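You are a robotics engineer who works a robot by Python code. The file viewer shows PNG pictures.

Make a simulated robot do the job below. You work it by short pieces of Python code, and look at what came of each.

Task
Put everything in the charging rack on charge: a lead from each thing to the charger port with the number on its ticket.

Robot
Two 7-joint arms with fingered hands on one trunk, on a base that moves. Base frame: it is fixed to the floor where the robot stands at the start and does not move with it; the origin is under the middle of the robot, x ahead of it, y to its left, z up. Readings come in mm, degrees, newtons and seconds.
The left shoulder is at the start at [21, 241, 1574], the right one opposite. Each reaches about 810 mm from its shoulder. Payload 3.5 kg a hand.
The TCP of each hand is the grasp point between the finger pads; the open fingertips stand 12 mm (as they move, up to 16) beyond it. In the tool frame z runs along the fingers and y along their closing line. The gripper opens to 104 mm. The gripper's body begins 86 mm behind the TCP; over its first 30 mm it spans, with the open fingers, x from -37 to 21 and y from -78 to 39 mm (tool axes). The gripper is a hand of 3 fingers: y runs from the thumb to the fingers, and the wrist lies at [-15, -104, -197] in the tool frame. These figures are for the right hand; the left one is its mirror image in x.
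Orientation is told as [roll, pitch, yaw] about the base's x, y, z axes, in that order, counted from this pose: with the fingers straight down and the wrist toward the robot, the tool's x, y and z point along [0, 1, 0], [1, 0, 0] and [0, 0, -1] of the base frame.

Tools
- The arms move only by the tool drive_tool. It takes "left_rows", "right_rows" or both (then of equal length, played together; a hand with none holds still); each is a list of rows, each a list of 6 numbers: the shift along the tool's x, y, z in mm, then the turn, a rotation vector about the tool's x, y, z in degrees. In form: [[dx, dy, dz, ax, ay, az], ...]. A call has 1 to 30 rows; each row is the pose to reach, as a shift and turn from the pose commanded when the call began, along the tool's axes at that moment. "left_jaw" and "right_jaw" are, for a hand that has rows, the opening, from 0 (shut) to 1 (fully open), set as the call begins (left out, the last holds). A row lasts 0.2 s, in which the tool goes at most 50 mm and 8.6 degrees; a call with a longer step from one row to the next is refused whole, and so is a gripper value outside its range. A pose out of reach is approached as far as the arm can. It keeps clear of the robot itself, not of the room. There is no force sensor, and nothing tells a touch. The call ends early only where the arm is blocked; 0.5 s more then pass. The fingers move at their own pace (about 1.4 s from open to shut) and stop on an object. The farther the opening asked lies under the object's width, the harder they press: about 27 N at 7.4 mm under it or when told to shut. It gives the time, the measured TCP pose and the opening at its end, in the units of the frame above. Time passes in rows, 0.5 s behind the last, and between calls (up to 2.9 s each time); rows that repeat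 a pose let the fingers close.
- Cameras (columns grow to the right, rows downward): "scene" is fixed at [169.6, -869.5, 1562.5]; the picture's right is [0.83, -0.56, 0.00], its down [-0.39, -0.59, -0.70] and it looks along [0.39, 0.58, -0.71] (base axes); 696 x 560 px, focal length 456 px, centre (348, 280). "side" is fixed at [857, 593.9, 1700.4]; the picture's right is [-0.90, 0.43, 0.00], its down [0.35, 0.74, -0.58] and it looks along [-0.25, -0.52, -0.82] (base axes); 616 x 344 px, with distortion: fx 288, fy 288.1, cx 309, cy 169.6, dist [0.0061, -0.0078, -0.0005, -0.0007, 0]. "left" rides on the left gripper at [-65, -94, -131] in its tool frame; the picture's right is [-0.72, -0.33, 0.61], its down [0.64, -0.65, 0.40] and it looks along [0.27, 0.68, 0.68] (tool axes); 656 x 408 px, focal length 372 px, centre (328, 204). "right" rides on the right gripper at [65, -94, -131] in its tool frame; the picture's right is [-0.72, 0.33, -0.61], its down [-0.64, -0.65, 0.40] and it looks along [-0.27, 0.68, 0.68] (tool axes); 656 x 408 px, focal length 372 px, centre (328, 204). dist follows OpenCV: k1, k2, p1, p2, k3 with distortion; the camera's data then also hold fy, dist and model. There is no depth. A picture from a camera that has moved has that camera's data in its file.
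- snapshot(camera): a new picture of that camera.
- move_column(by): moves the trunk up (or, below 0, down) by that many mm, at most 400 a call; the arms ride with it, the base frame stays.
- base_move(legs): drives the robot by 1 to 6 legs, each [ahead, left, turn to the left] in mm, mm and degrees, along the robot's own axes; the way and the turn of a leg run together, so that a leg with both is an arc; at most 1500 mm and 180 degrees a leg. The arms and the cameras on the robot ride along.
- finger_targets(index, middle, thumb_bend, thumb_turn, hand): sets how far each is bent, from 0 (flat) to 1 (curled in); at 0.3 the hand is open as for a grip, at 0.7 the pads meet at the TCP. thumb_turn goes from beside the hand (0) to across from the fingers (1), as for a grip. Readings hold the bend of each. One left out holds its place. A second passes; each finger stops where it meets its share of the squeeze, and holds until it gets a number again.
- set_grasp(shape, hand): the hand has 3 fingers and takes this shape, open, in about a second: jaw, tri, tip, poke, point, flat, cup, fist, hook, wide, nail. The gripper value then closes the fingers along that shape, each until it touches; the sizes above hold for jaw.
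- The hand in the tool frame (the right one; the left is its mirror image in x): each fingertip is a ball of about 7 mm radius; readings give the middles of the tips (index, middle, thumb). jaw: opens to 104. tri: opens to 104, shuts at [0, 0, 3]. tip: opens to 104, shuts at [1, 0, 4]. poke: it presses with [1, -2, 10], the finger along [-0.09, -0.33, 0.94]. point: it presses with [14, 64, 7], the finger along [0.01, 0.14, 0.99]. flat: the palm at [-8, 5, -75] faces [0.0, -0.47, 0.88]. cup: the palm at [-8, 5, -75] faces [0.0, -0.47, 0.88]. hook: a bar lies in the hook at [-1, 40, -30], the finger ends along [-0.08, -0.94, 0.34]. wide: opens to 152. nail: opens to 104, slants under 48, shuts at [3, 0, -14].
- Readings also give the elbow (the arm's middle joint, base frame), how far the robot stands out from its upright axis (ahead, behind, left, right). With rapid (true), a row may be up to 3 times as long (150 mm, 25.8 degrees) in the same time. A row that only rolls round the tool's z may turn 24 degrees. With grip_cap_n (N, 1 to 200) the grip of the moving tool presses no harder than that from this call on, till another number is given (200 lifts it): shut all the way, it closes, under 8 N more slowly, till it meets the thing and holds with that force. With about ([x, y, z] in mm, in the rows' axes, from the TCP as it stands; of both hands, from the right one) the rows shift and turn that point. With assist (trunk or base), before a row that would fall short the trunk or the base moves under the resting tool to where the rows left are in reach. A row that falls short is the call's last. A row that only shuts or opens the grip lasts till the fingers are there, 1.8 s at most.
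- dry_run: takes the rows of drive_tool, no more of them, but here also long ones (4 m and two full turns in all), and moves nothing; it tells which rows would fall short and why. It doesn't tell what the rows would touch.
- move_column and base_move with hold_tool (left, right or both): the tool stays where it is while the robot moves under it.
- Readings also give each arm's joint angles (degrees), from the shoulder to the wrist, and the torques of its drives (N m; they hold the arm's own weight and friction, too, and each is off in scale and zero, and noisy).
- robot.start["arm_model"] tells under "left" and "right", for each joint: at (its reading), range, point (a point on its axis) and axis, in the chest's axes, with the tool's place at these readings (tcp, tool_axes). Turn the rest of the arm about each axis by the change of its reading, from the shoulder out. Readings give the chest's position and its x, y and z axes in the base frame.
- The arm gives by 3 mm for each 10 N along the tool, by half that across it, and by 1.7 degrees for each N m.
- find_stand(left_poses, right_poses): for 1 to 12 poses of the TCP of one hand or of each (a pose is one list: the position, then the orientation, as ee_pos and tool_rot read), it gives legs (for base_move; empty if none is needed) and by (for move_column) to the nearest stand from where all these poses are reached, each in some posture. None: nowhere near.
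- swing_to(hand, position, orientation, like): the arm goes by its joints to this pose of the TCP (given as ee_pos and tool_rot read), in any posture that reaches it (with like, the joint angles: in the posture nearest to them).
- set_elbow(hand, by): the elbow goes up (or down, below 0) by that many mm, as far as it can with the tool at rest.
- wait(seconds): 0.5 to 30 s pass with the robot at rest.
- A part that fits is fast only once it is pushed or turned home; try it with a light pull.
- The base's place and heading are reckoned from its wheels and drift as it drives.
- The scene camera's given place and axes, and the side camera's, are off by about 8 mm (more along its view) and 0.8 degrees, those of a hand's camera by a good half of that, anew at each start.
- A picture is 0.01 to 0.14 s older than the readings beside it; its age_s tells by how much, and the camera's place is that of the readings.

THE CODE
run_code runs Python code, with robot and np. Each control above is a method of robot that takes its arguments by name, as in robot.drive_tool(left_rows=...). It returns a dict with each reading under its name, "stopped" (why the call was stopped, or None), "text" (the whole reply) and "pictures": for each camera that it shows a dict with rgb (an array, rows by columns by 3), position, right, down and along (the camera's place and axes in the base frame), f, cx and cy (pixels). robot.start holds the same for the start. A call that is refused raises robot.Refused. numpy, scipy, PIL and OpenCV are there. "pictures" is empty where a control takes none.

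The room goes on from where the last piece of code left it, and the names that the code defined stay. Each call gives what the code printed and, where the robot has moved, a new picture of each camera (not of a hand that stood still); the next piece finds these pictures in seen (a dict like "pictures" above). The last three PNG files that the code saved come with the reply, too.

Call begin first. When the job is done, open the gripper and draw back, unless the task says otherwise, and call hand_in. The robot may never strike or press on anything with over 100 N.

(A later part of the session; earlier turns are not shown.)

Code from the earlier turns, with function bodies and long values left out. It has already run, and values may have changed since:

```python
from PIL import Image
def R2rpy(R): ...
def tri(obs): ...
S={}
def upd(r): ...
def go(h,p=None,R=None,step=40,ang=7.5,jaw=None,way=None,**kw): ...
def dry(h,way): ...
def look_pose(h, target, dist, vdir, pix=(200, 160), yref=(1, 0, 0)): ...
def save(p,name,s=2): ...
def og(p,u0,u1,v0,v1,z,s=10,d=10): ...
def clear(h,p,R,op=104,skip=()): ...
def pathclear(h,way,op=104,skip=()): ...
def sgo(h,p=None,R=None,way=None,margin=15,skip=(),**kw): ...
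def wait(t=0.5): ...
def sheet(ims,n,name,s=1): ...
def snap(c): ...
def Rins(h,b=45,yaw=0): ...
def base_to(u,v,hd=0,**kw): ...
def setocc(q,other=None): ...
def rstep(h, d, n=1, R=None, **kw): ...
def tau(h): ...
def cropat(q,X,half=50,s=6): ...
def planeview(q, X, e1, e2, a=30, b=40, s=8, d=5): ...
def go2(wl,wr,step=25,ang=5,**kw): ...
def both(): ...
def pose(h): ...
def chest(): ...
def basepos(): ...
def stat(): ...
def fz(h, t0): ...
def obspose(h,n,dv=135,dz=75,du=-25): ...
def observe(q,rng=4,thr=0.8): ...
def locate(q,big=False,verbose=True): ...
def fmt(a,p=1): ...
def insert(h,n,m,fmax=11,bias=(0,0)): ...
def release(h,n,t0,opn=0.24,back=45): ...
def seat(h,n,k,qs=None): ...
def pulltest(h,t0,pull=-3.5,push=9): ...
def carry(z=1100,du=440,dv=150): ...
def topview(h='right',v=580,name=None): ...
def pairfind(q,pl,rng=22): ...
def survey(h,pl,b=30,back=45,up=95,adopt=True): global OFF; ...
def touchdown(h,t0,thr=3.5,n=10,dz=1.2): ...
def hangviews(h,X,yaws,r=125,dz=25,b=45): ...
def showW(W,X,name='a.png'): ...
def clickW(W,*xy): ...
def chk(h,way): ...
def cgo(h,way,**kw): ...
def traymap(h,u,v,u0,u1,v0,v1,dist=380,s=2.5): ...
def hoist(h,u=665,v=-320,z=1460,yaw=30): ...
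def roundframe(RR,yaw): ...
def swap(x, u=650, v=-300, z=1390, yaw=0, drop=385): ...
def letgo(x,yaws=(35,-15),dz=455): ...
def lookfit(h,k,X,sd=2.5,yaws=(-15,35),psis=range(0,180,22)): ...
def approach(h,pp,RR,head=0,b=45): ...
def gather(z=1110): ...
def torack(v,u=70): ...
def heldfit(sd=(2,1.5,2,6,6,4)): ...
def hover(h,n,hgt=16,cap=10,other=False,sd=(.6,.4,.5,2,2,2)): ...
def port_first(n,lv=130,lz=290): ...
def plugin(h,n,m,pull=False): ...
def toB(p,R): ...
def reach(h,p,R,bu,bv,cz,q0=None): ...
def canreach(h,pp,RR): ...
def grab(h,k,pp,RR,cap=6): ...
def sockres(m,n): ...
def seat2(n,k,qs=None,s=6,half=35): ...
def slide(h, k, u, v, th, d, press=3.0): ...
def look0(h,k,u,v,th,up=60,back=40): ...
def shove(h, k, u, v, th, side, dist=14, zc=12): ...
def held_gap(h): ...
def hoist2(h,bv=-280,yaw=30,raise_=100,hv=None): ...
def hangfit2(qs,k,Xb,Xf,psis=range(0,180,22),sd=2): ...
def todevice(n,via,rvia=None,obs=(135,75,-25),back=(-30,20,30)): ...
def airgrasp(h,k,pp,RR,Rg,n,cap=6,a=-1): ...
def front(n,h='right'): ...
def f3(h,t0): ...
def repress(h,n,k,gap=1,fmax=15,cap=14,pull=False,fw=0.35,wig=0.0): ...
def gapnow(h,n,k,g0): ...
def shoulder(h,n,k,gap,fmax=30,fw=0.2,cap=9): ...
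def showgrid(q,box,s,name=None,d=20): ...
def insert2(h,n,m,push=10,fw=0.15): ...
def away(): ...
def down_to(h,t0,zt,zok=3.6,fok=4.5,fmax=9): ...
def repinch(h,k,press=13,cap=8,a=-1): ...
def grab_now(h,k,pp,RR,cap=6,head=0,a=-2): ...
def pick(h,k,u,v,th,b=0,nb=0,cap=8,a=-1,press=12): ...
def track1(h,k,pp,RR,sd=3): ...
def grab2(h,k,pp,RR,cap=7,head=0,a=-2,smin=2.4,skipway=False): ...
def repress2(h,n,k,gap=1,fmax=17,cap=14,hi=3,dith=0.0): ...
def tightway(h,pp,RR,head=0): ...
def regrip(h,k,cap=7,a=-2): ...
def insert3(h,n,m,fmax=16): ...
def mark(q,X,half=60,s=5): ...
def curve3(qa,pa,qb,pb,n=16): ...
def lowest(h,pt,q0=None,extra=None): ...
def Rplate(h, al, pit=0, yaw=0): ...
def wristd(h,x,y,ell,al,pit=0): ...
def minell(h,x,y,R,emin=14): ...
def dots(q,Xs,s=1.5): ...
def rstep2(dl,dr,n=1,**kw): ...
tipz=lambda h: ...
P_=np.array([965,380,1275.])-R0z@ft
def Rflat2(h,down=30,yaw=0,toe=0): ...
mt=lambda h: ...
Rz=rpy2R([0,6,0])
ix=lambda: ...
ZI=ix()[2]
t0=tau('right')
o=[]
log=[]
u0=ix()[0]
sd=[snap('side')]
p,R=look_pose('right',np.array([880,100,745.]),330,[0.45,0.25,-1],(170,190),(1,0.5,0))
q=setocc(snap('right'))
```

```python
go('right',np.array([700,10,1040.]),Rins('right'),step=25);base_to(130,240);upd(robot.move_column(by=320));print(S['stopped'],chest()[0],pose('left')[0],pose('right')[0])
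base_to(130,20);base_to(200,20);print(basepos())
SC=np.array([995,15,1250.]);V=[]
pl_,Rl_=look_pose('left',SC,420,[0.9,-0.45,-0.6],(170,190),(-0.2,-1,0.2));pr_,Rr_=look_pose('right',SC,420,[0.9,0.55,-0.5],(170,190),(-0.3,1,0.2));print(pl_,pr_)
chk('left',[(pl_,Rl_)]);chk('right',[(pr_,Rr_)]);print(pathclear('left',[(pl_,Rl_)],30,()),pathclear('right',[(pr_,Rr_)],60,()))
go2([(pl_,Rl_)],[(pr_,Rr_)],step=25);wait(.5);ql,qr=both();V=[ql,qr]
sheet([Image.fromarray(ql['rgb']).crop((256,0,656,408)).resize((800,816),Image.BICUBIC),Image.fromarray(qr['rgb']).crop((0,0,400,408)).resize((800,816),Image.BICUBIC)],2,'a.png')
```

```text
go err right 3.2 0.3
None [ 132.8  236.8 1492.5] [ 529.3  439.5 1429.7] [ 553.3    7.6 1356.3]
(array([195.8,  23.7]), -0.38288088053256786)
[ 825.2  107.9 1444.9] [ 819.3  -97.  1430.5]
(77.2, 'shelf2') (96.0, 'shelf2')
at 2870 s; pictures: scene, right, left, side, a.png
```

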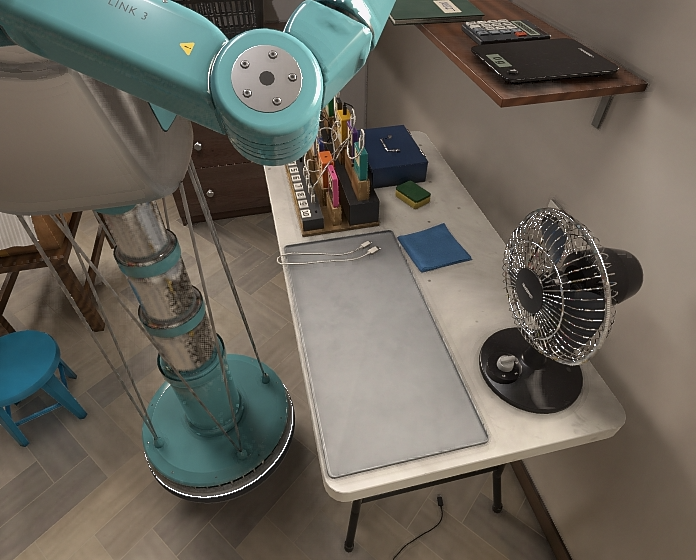

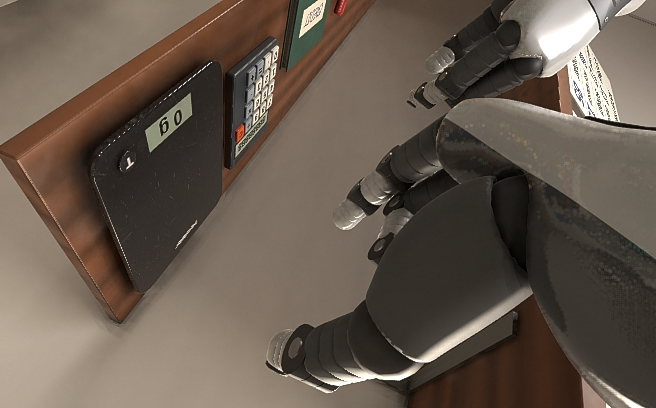

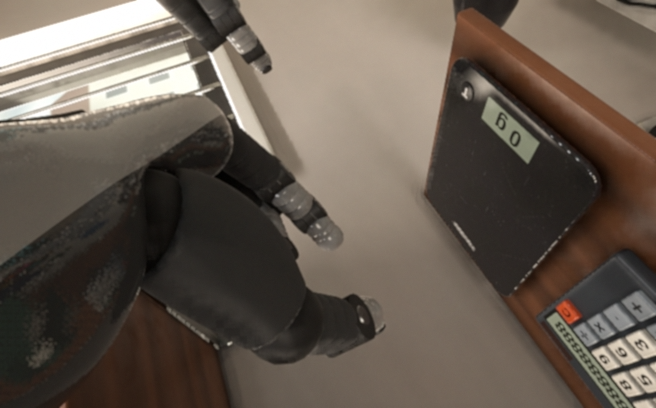

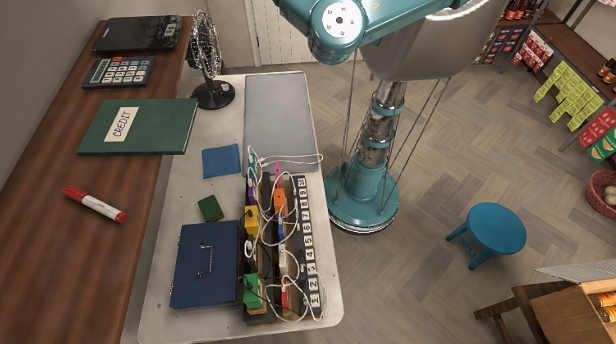

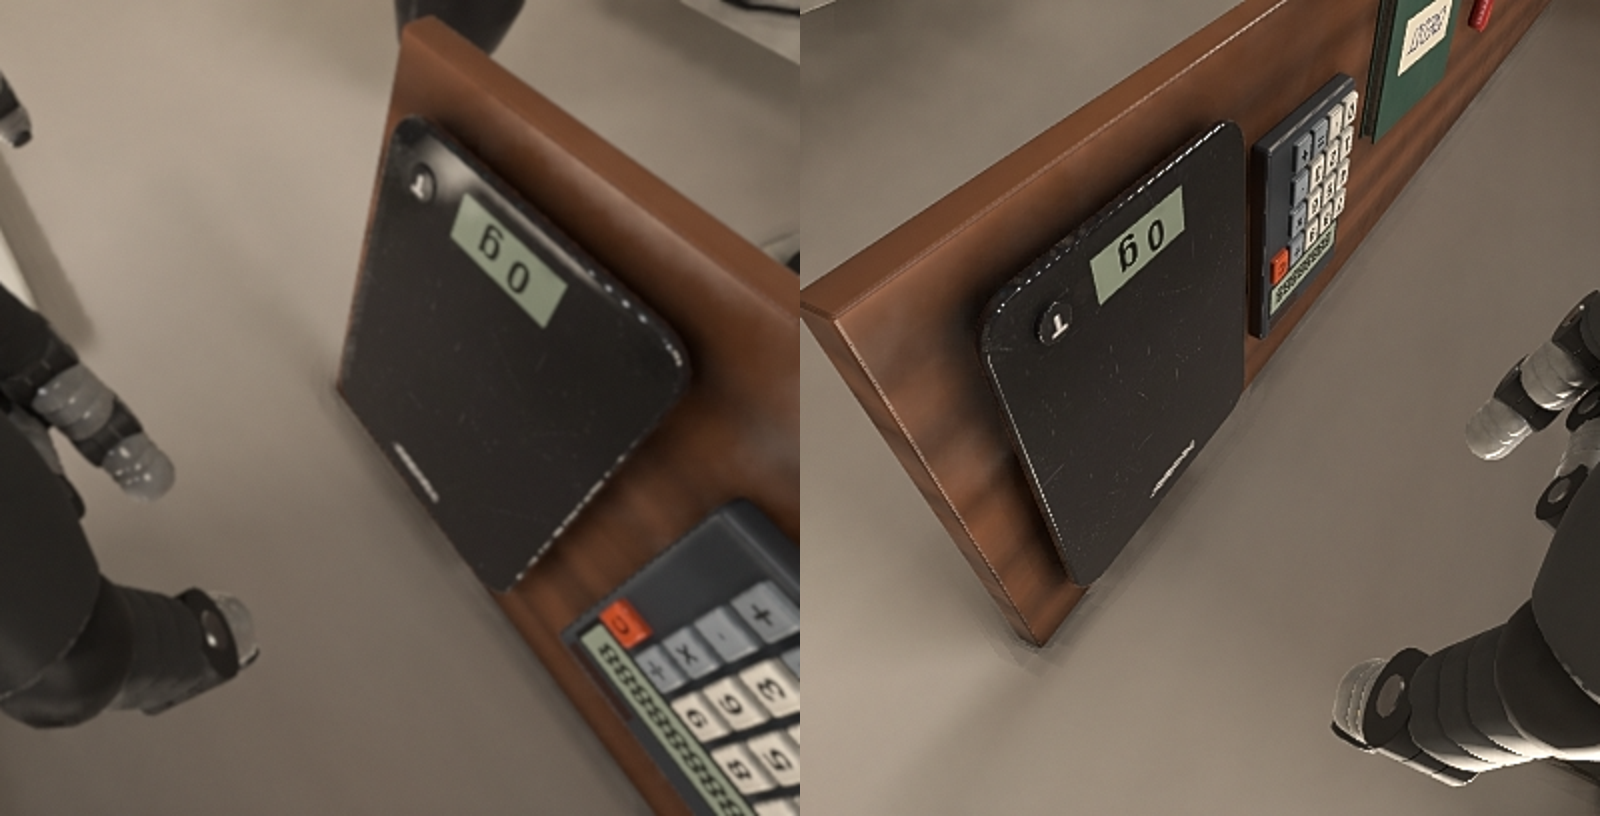

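```python
import inspect
ql,qr=both()
save(ql,'a.png',1.6);save(qr,'b.png',1.6);save(snap('side'),'c.png',2)
print(pose('left'),pose('right'),basepos(),chest())
```

```text
(array([ 829.1,  109. , 1444. ]), array([[ 0.5,  0.2,  0.8],
       [ 0. , -1. ,  0.2],
       [ 0.9, -0.1, -0.5]])) (array([ 820.6,  -98. , 1431.8]), array([[-0.4,  0.1,  0.9],
       [ 0. ,  1. , -0.1],
       [-0.9, -0. , -0.4]])) (array([196. ,  23.7]), -0.38288088053256786) (array([ 199.5,   21.4, 1492.2]), array([[ 1.,  0.,  0.],
       [-0.,  1., -0.],
       [-0.,  0.,  1.]]))
at 2870 s; pictures: a.png, b.png, c.png
```

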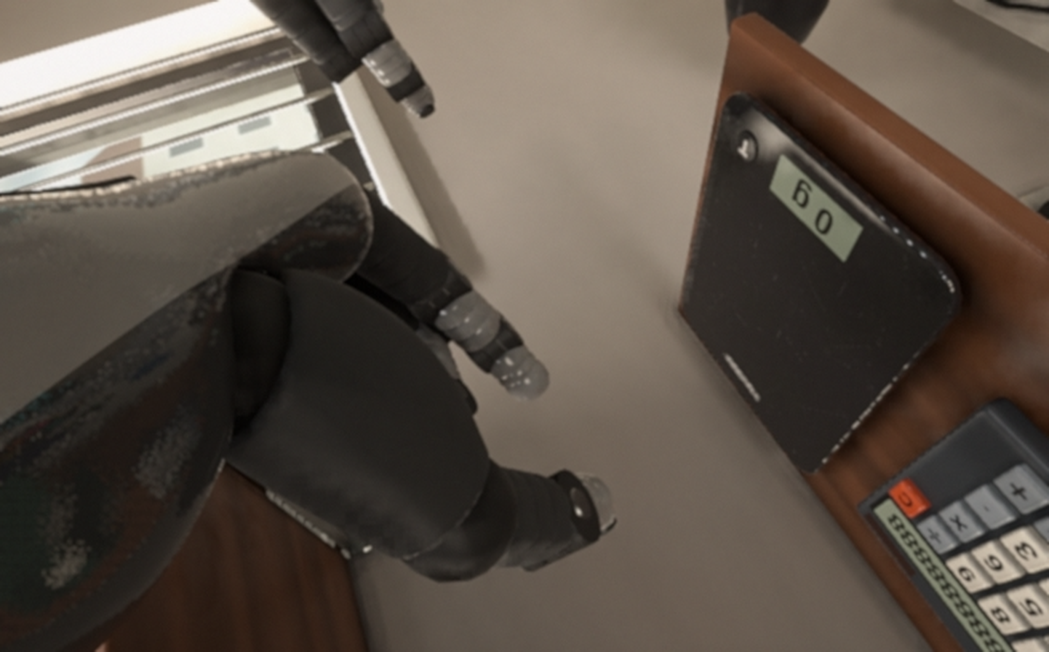

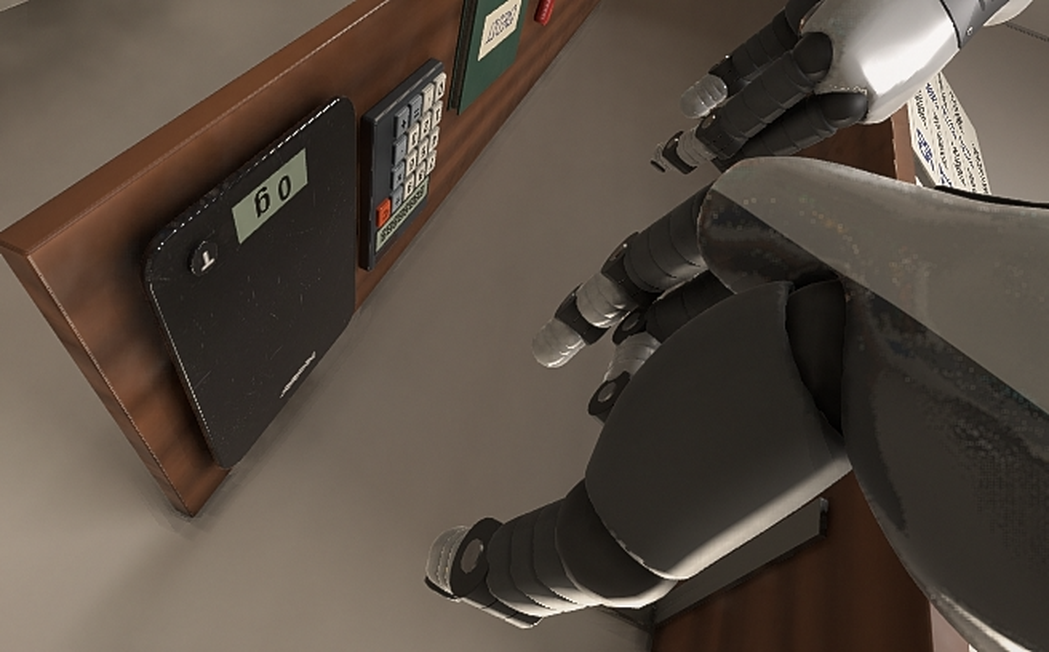

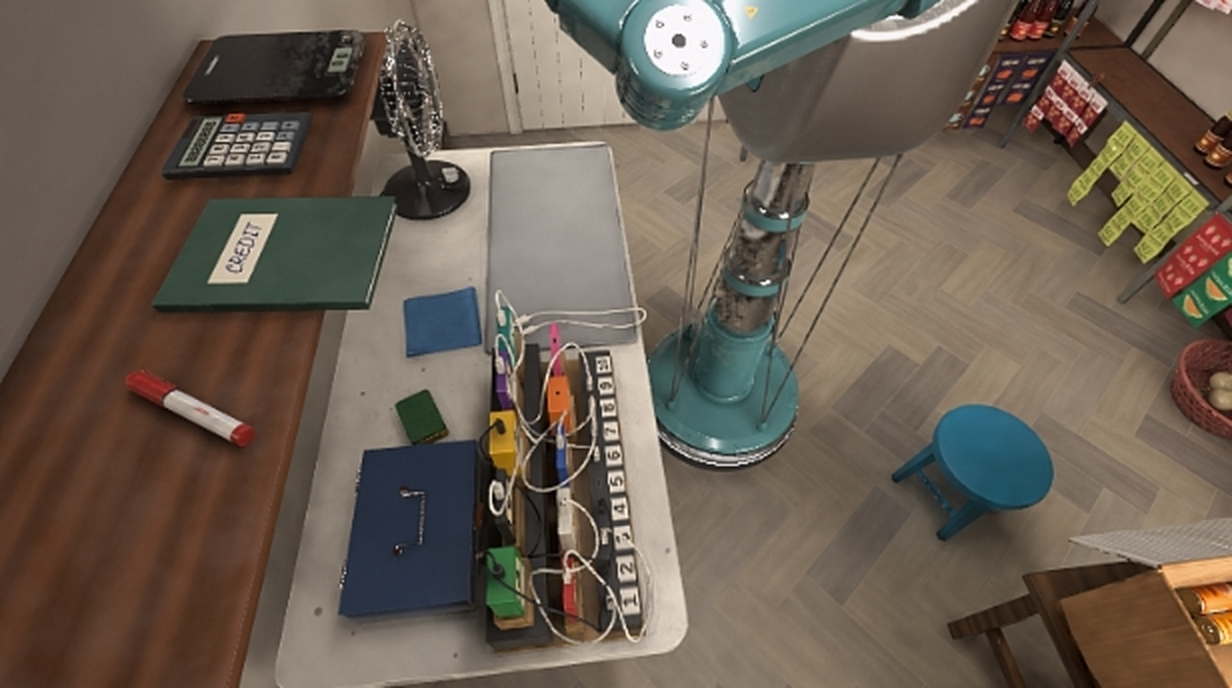

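```python
pl_=[(489,96),(539,141),(528,164),(481,117)];pr_=[(145,128),(191,92),(192,114),(149,152)]
for a,b in zip(pl_,pr_): print(tri([(ql,*a),(qr,*b)]))
print(tri([(ql,747/1.6,146/1.6),(qr,207/1.6,261/1.6)]),tri([(ql,742/1.6,378/1.6),(qr,298/1.6,374/1.6)]))
SCALE_V0=(ql,qr)
sheet([og(ql,840,1150,-130,200,1258,2.2,20),og(qr,840,1150,-130,200,1258,2.2,20)],2,'a.png')
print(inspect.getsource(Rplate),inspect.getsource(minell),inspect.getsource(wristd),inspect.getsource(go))
```

```text
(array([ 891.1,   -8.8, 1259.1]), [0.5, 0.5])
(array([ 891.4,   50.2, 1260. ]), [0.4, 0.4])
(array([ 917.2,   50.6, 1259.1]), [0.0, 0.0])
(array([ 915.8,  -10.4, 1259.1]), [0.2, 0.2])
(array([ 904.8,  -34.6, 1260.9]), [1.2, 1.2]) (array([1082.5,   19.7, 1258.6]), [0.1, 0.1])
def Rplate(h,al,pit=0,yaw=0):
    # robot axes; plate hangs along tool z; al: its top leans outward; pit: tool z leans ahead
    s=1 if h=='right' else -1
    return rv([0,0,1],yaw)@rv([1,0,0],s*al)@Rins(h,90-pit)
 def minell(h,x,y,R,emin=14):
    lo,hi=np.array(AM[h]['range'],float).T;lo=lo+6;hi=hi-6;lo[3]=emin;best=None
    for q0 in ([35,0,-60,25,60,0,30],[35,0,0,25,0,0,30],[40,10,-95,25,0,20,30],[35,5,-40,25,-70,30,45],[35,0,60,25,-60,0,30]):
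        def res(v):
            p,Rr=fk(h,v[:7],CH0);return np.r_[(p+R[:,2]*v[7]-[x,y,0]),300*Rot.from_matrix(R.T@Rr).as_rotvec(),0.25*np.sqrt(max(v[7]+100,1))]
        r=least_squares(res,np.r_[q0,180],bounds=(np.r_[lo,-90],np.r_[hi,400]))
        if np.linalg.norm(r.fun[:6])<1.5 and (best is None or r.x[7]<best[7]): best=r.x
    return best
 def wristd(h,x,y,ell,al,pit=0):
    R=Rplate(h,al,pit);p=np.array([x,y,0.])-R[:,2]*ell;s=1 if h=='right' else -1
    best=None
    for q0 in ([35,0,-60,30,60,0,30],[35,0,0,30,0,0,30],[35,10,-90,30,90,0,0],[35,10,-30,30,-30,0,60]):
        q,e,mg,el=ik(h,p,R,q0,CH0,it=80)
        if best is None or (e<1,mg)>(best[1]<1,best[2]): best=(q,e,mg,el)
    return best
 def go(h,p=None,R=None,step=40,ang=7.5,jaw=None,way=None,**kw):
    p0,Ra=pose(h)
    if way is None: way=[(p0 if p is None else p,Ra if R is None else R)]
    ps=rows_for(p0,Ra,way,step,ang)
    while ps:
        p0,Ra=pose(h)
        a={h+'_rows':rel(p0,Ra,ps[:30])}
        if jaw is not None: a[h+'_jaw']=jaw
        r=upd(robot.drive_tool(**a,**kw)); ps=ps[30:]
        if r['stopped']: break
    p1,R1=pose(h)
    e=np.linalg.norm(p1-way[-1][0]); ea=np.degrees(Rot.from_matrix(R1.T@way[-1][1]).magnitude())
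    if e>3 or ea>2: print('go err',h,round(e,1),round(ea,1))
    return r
at 2870 s; pictures: a.png
```

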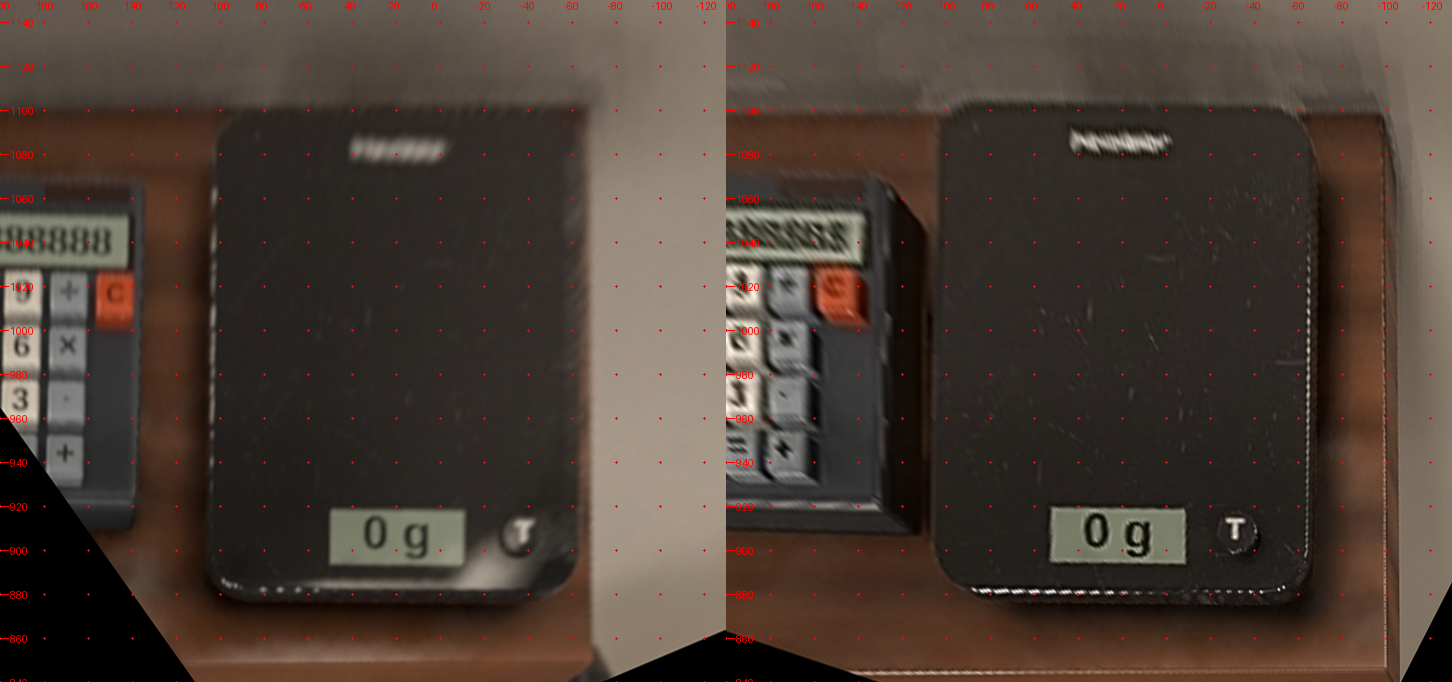

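```python
SCALE0=dict(u=(880,1101),v=(-65,104),z=1259.3)
p,R=look_pose('right',[890,10,1250],230,[1,0.35,-0.06],(200,160),(0,0.5,0.8));print(p,R2rpy(R),clear('right',p,R))
print(dry('right',[(p,R)]))
p,R=look_pose('right',[890,10,1250],230,[1,0.35,-0.06],(200,160),(0.3,1,0));print(p,R2rpy(R),clear('right',p,R))
print(dry('right',[(p,R)]))
stat()
```

```text
[ 842.1  -72.2 1291. ] [-45.2 -40.6  51.1] (55.6, 'shelf')
every row is in reach
right fingertips at the last pose, as now bent (base frame): [[735.0, -411.0, 1312.0], [669.0, -409.0, 1317.0], [681.0, -436.0, 1263.0]]
[ 824.3  -15.4 1326. ] [-89.6   0.1  71.8] (81.6, 'shelf')
every row is in reach
right fingertips at the last pose, as now bent (base frame): [[744.0, -339.0, 1325.0], [679.0, -333.0, 1334.0], [690.0, -393.0, 1325.0]]
base [196.   23.7] -0.4 chest [ 199.5   21.4 1492.2] t 2870.2
left [ 829.1  109.  1444. ] rpy [ 59.   3. -81.] open 31.0 q [ 73  24 -49  91  46 -64 -49] elb [ 499.  363. 1427.]
right [ 820.6  -98.  1431.8] rpy [-64.   0.  86.] open 64.8 q [ 63  30 -41  97  52 -56 -61] elb [ 468. -352. 1387.]
at 2870 s; pictures: scene, side
```

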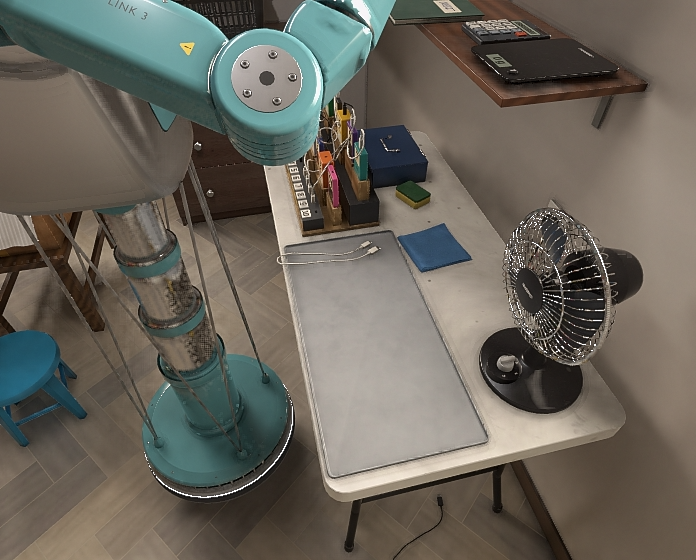

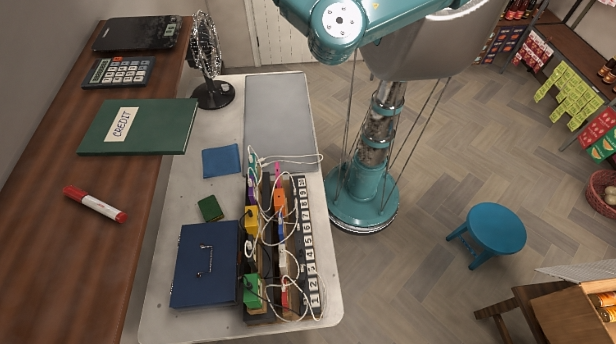

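```python
sgo('right',p,R,step=25);wait(.5);q=snap('right');save(q,'a.png',2)
planeview(q,[882,20,1250],(0,-1,0),(0,0,1),110,25,6,10).save('b.png')
```

```text
go err right 3.7 0.3
at 2872 s; pictures: scene, right, side, a.png, b.png
```

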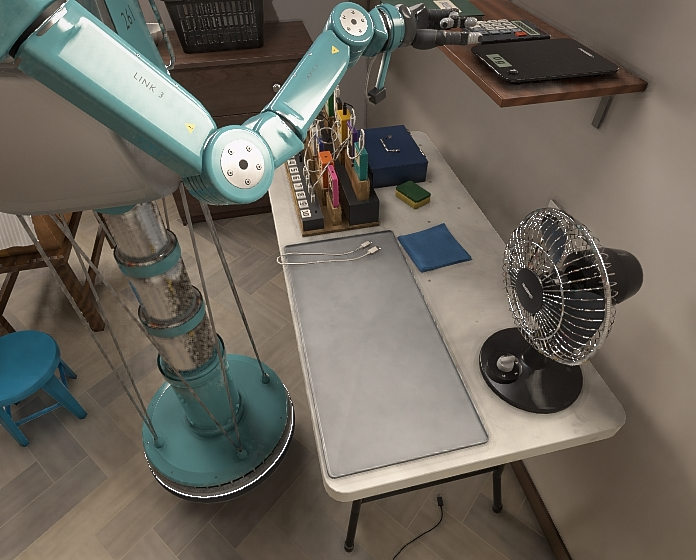

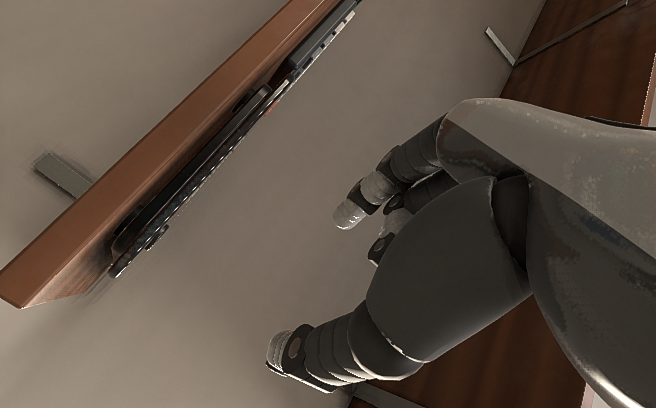

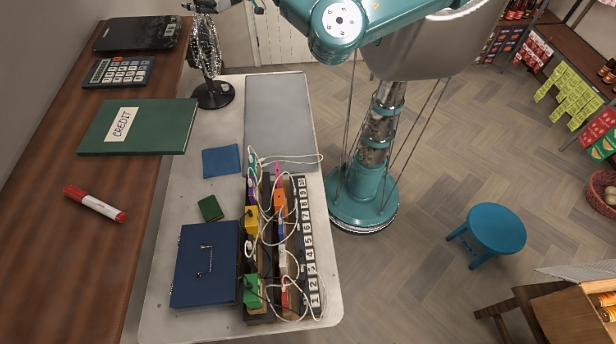

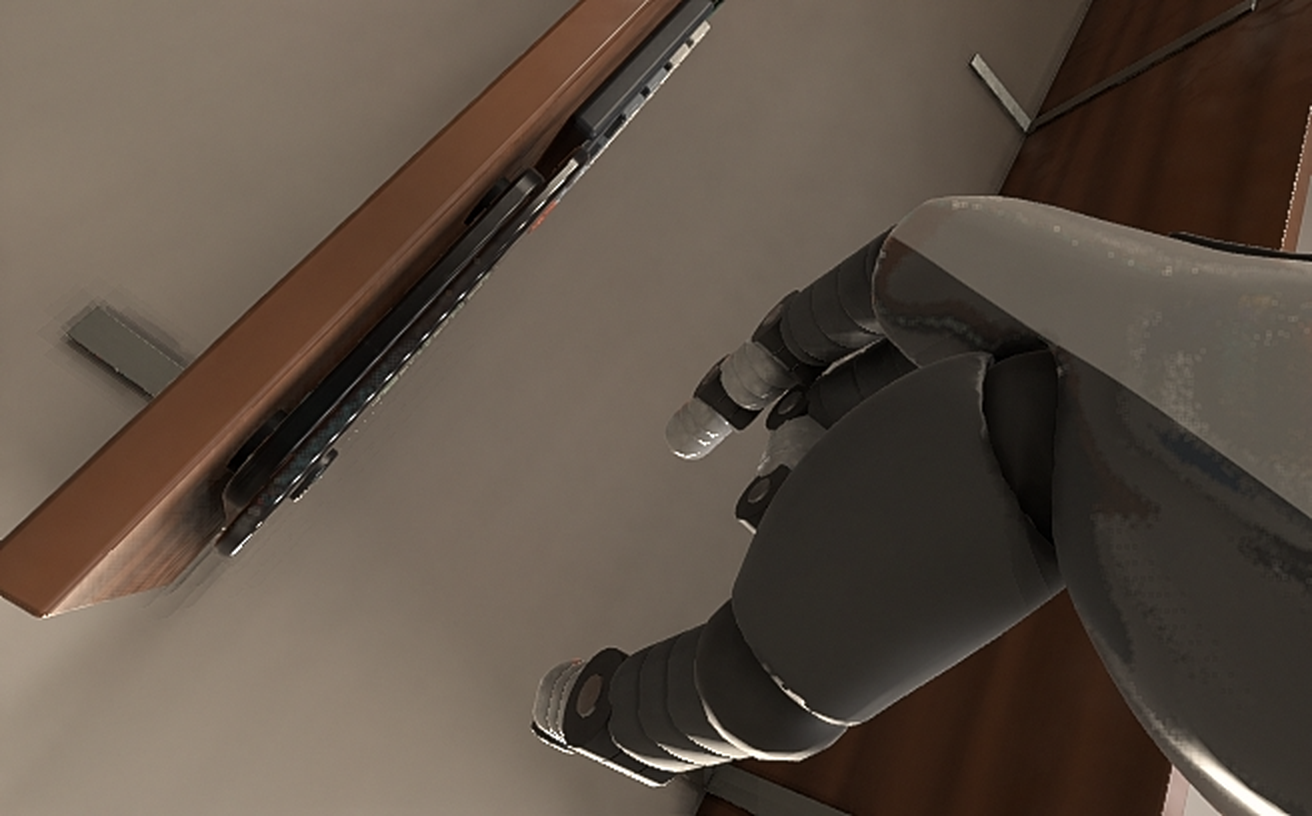

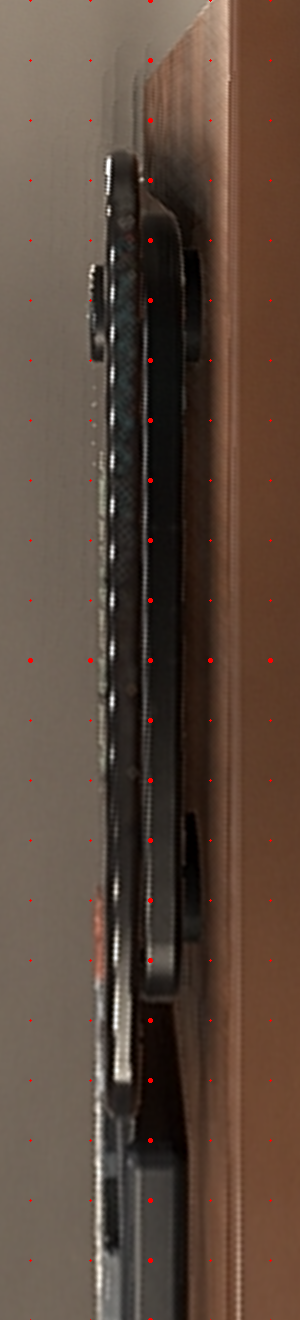

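```python
sgo('right',[760,-120,1400],Rins('right',25),step=25)
sgo('left',[760,160,1400],Rins('left',25),step=25)
for h in('left','right'):
    upd(robot.set_grasp(shape='flat',hand=h));upd(robot.finger_targets(index=.05,middle=.12,hand=h));print(S[h+'_fingertips'])
base_to(255,20)
def tippose(h,X,R,i=1): return np.array(X,float)-R@np.array(S[h+'_fingertips'][i]),R
Rl_,Rr_=Rflat2('left',32),Rflat2('right',32)
wl=[tippose('left',[820,135,1330],Rl_),tippose('left',[918,120,1300],Rl_),tippose('left',[918,120,1254],Rl_)]
wr=[tippose('right',[820,-96,1330],Rr_),tippose('right',[918,-81,1300],Rr_),tippose('right',[918,-81,1254],Rr_)]
print(wl,wr);print(dry('left',wl));print(dry('right',wr));stat()
```

```text
[[-9.4, 91.2, -19.8], [11.5, 88.5, -6.1], [-40.8, 56.2, -46.2]]
[[10.6, 90.7, -17.7], [-11.1, 89.1, -4.5], [41.0, 56.7, -48.2]]
[(array([ 762.2,   88.1, 1379.6]), array([[-0.5,  0.7,  0.4],
       [ 0. ,  0.5, -0.9],
       [-0.8, -0.5, -0.2]])), (array([ 860.2,   73.1, 1349.6]), array([[-0.5,  0.7,  0.4],
       [ 0. ,  0.5, -0.9],
       [-0.8, -0.5, -0.2]])), (array([ 860.2,   73.1, 1303.6]), array([[-0.5,  0.7,  0.4],
       [ 0. ,  0.5, -0.9],
       [-0.8, -0.5, -0.2]]))] [(array([ 760.9,  -50.2, 1380. ]), array([[ 0.5,  0.7,  0.4],
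       [ 0. , -0.5,  0.9],
       [ 0.8, -0.5, -0.2]])), (array([ 858.9,  -35.2, 1350. ]), array([[ 0.5,  0.7,  0.4],
       [ 0. , -0.5,  0.9],
       [ 0.8, -0.5, -0.2]])), (array([ 858.9,  -35.2, 1304. ]), array([[ 0.5,  0.7,  0.4],
       [ 0. , -0.5,  0.9],
       [ 0.8, -0.5, -0.2]]))]
every row is in reach
left fingertips at the last pose, as now bent (base frame): [[872.0, -276.0, 1275.0], [859.0, -284.0, 1255.0], [856.0, -260.0, 1323.0]]
every row is in reach
right fingertips at the last pose, as now bent (base frame): [[770.0, -480.0, 1275.0], [769.0, -465.0, 1254.0], [746.0, -480.0, 1323.0]]
base [256.   22.2] -0.1 chest [ 256.5   19.1 1492.9] t 2880.6
left [ 815.6  153.5 1400.6] rpy [ 65.  -0. -90.] open 38.4 q [ 56  44 -44 114  53 -50 -55] elb [ 480.  452. 1380.]
right [ 816.4 -122.3 1400.3] rpy [-65.  -0.  90.] open 39.2 q [ 55  44 -43 113  54 -49 -56] elb [ 475. -414. 1377.]
at 2881 s; pictures: scene, right, left, side
```

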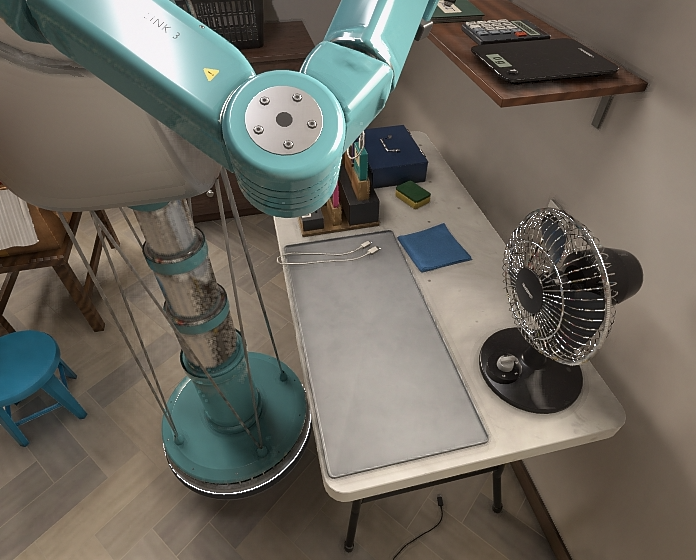

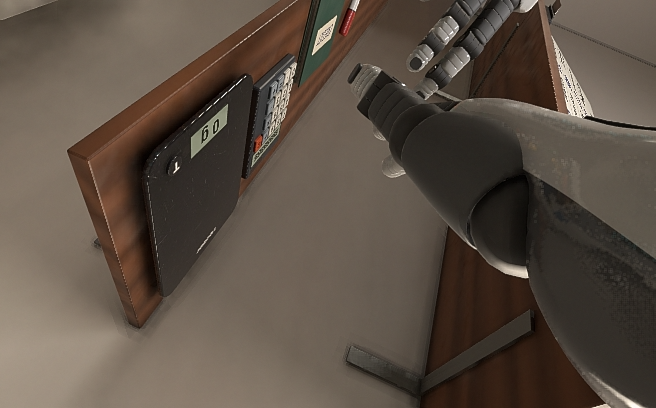

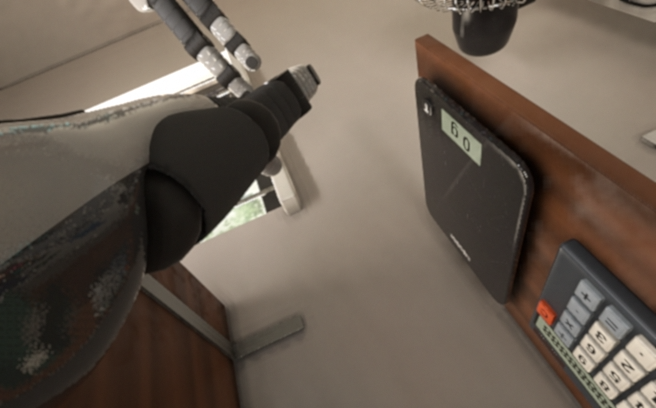

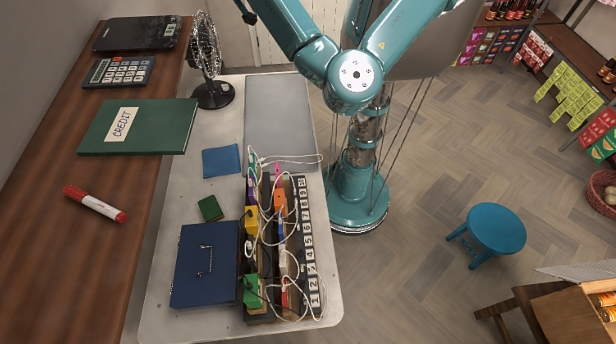

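```python
go2(wl[:2],wr[:2],step=20)
rstep2(np.array([918,121,1275])-mt('left'),np.array([918,-82,1275])-mt('right'),2);wait(.5)
rstep2(np.array([918,121,1254.5])-mt('left'),np.array([918,-82,1254.5])-mt('right'),3);wait(.5)
print(mt('left'),mt('right'))
ql,qr=both();sheet([cropat(ql,mt('left'),80,4),cropat(qr,mt('right'),80,4)],2,'a.png')
```

```text
[ 917.6  120.9 1253.8] [ 918.6  -82.8 1253. ]
at 2893 s; pictures: scene, right, left, side, a.png
```

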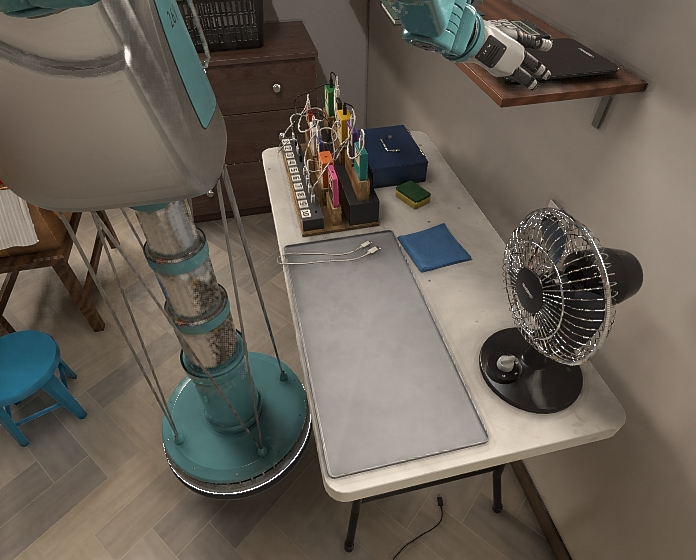

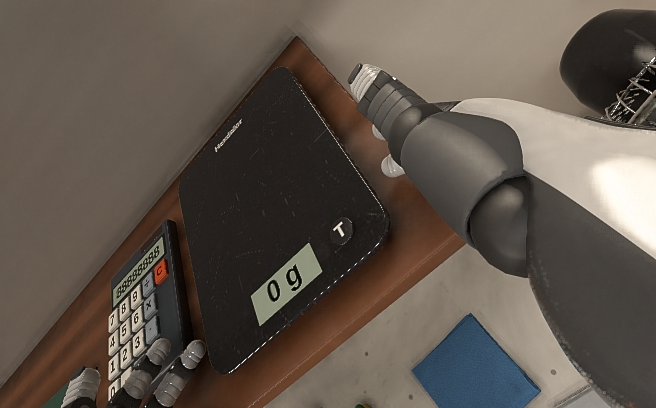

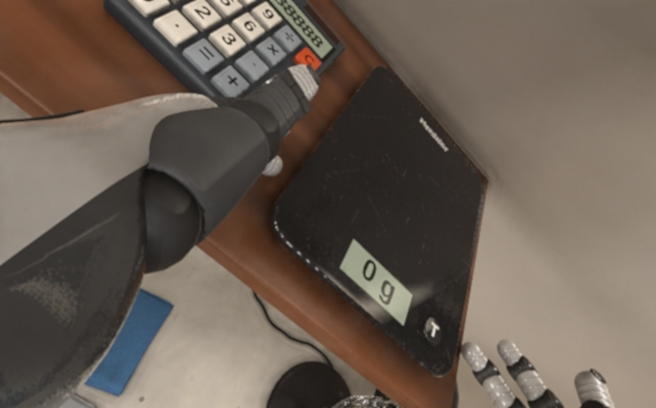

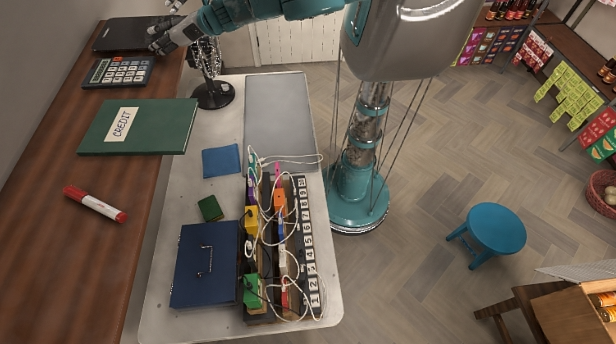

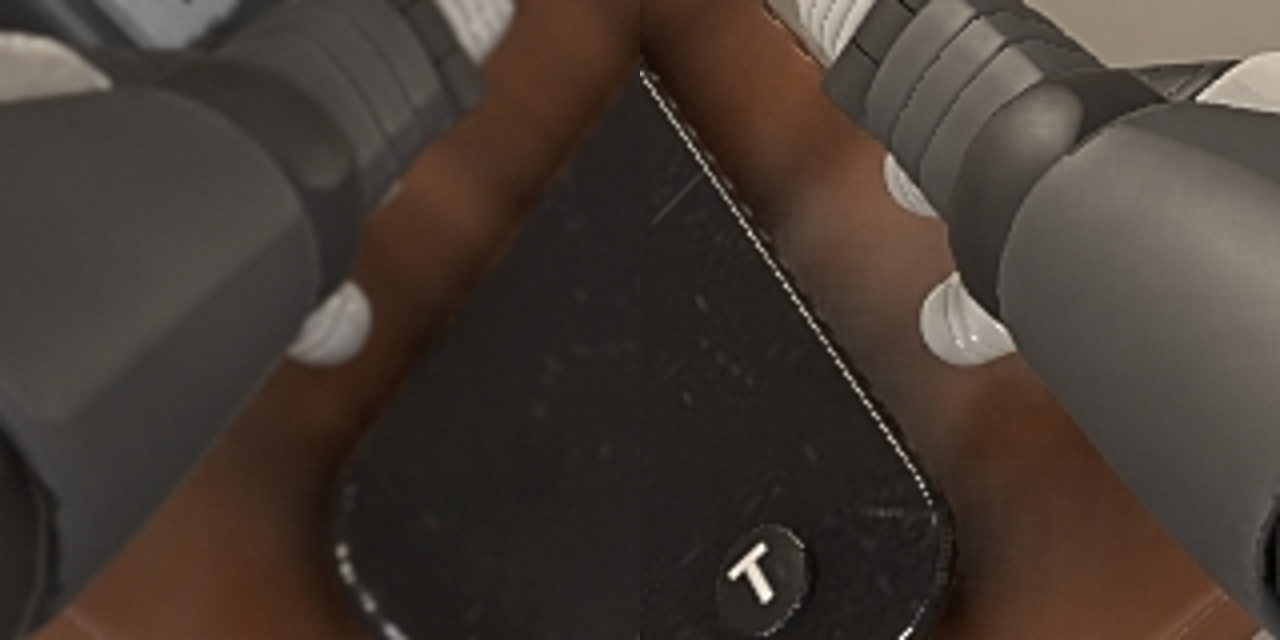

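```python
tl,tr=tau('left'),tau('right')
for i in range(4):
    rstep2([0,-4,0.25],[0,4,0.25],1);print(fmt(mt('left')),fmt(mt('right')),fmt(f3('left',tl)),fmt(f3('right',tr)),S['left_fingertips'][1],S['right_fingertips'][1])
rstep2([-10,0,0],[-10,0,0],4);print(fmt(mt('left')),fmt(mt('right')),fmt(f3('left',tl)),fmt(f3('right',tr)))
ql,qr=both();sheet([og(ql,800,1150,-130,200,1259,2,20),og(qr,800,1150,-130,200,1259,2,20)],2,'a.png')
```

```text
[916.6 116.1 1254.8] [918.2 -78.7 1253.2] [0.1 -0.2 -0.1] [-0.9 -0.2 0.4] [11.5, 88.5, -6.1] [-11.1, 89.1, -4.5]
[916.7 113.0 1256.4] [917.4 -75.0 1255.8] [1.6 -1.2 -1.3] [1.2 1.0 -1.1] [11.5, 88.5, -6.1] [-11.1, 89.1, -4.5]
[918.2 111.2 1254.9] [916.4 -70.6 1256.2] [0.3 1.3 -0.0] [1.3 0.3 -0.5] [11.1, 90.0, -6.6] [-11.1, 88.9, -6.0]
[917.5 108.1 1255.0] [917.2 -71.5 1254.8] [-0.8 5.7 -0.2] [-0.4 -5.3 0.4] [10.7, 88.9, -6.2] [-10.9, 90.3, -6.8]
[905.6 103.0 1256.1] [910.1 -78.5 1257.7] [-0.4 6.3 0.2] [-0.5 -6.6 -0.4]
at 2897 s; pictures: scene, right, left, side, a.png
```

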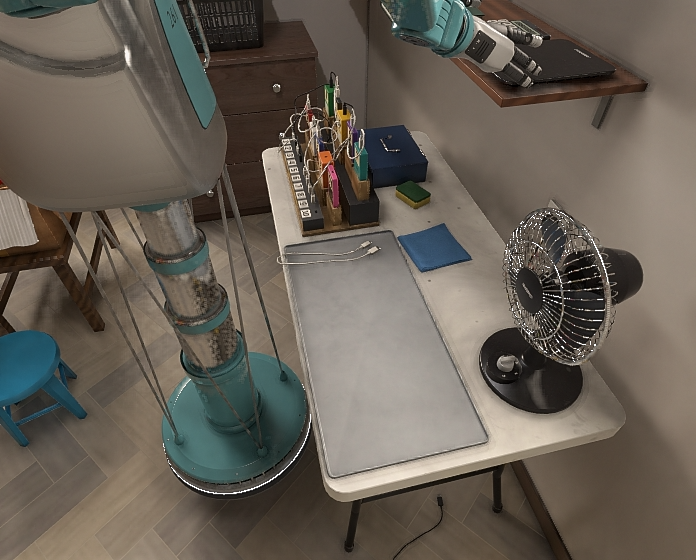

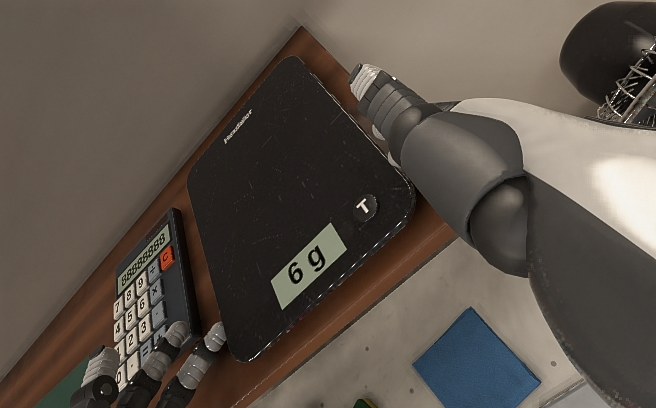

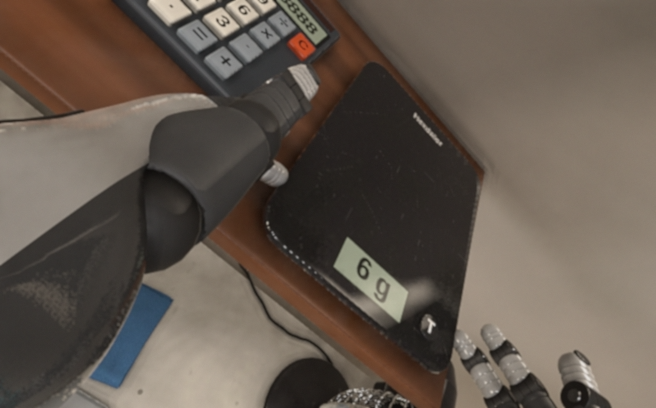

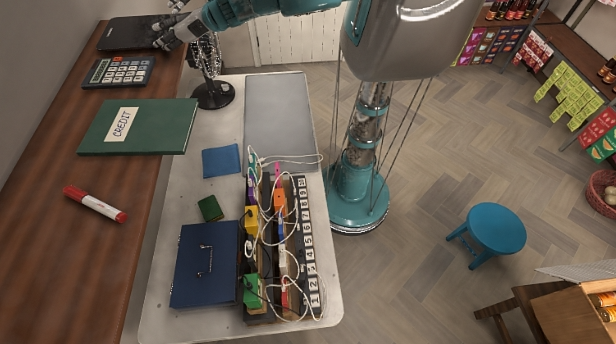

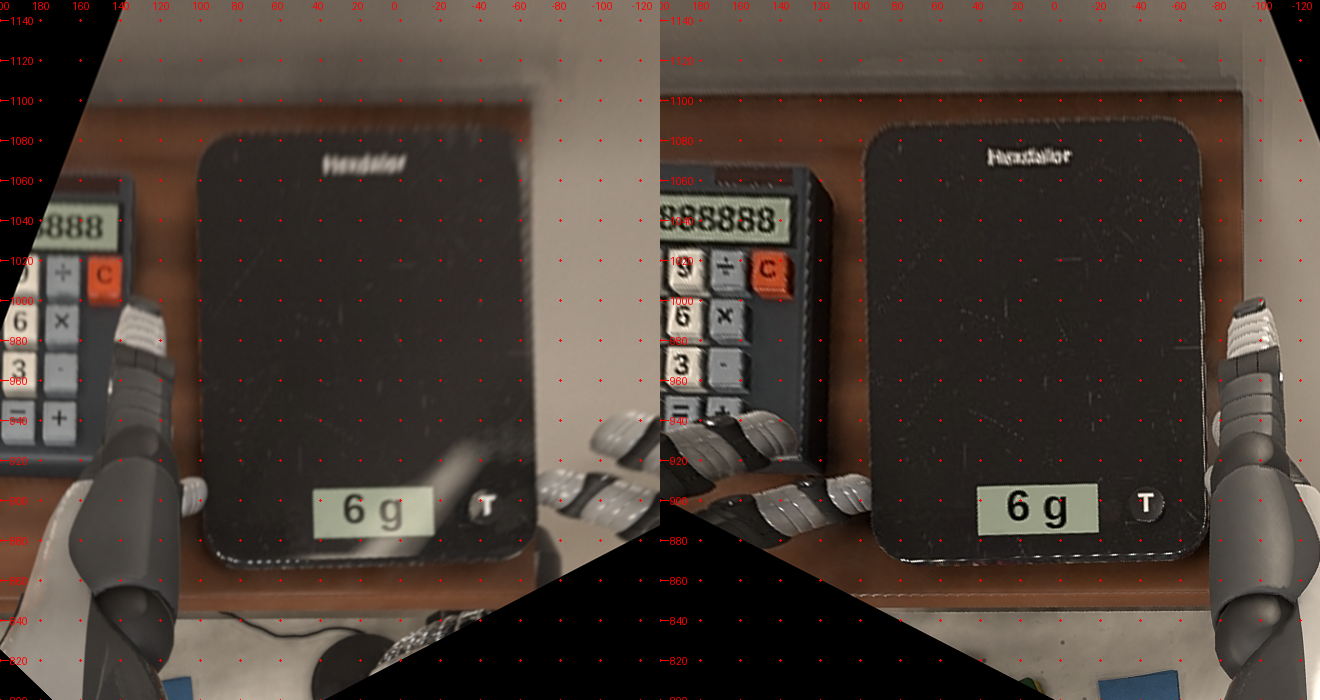

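```python
rstep2([-22,4,-1],[-24,4,-2],6);print(fmt(mt('left')),fmt(mt('right')),fmt(f3('left',tl)),fmt(f3('right',tr)))
rstep2([-24,2,0],[-25,2,0],6);print(fmt(mt('left')),fmt(mt('right')),fmt(f3('left',tl)),fmt(f3('right',tr)))
rstep2([0,0,-3],[0,0,-3],2)
rstep2([0,14,0],[0,-14,0],4);wait(.5)
ql,qr=both();sheet([og(ql,780,1130,-130,200,1259,2,20),og(qr,780,1130,-130,200,1259,2,20)],2,'a.png')
```

```text
[887.5 111.9 1250.7] [884.9 -68.8 1253.2] [3.5 2.8 -0.2] [0.9 -8.2 -0.4]
[858.1 104.6 1251.3] [865.9 -68.4 1261.2] [1.3 0.1 -0.2] [0.3 -0.7 -0.5]
at 2903 s; pictures: scene, right, left, side, a.png
```

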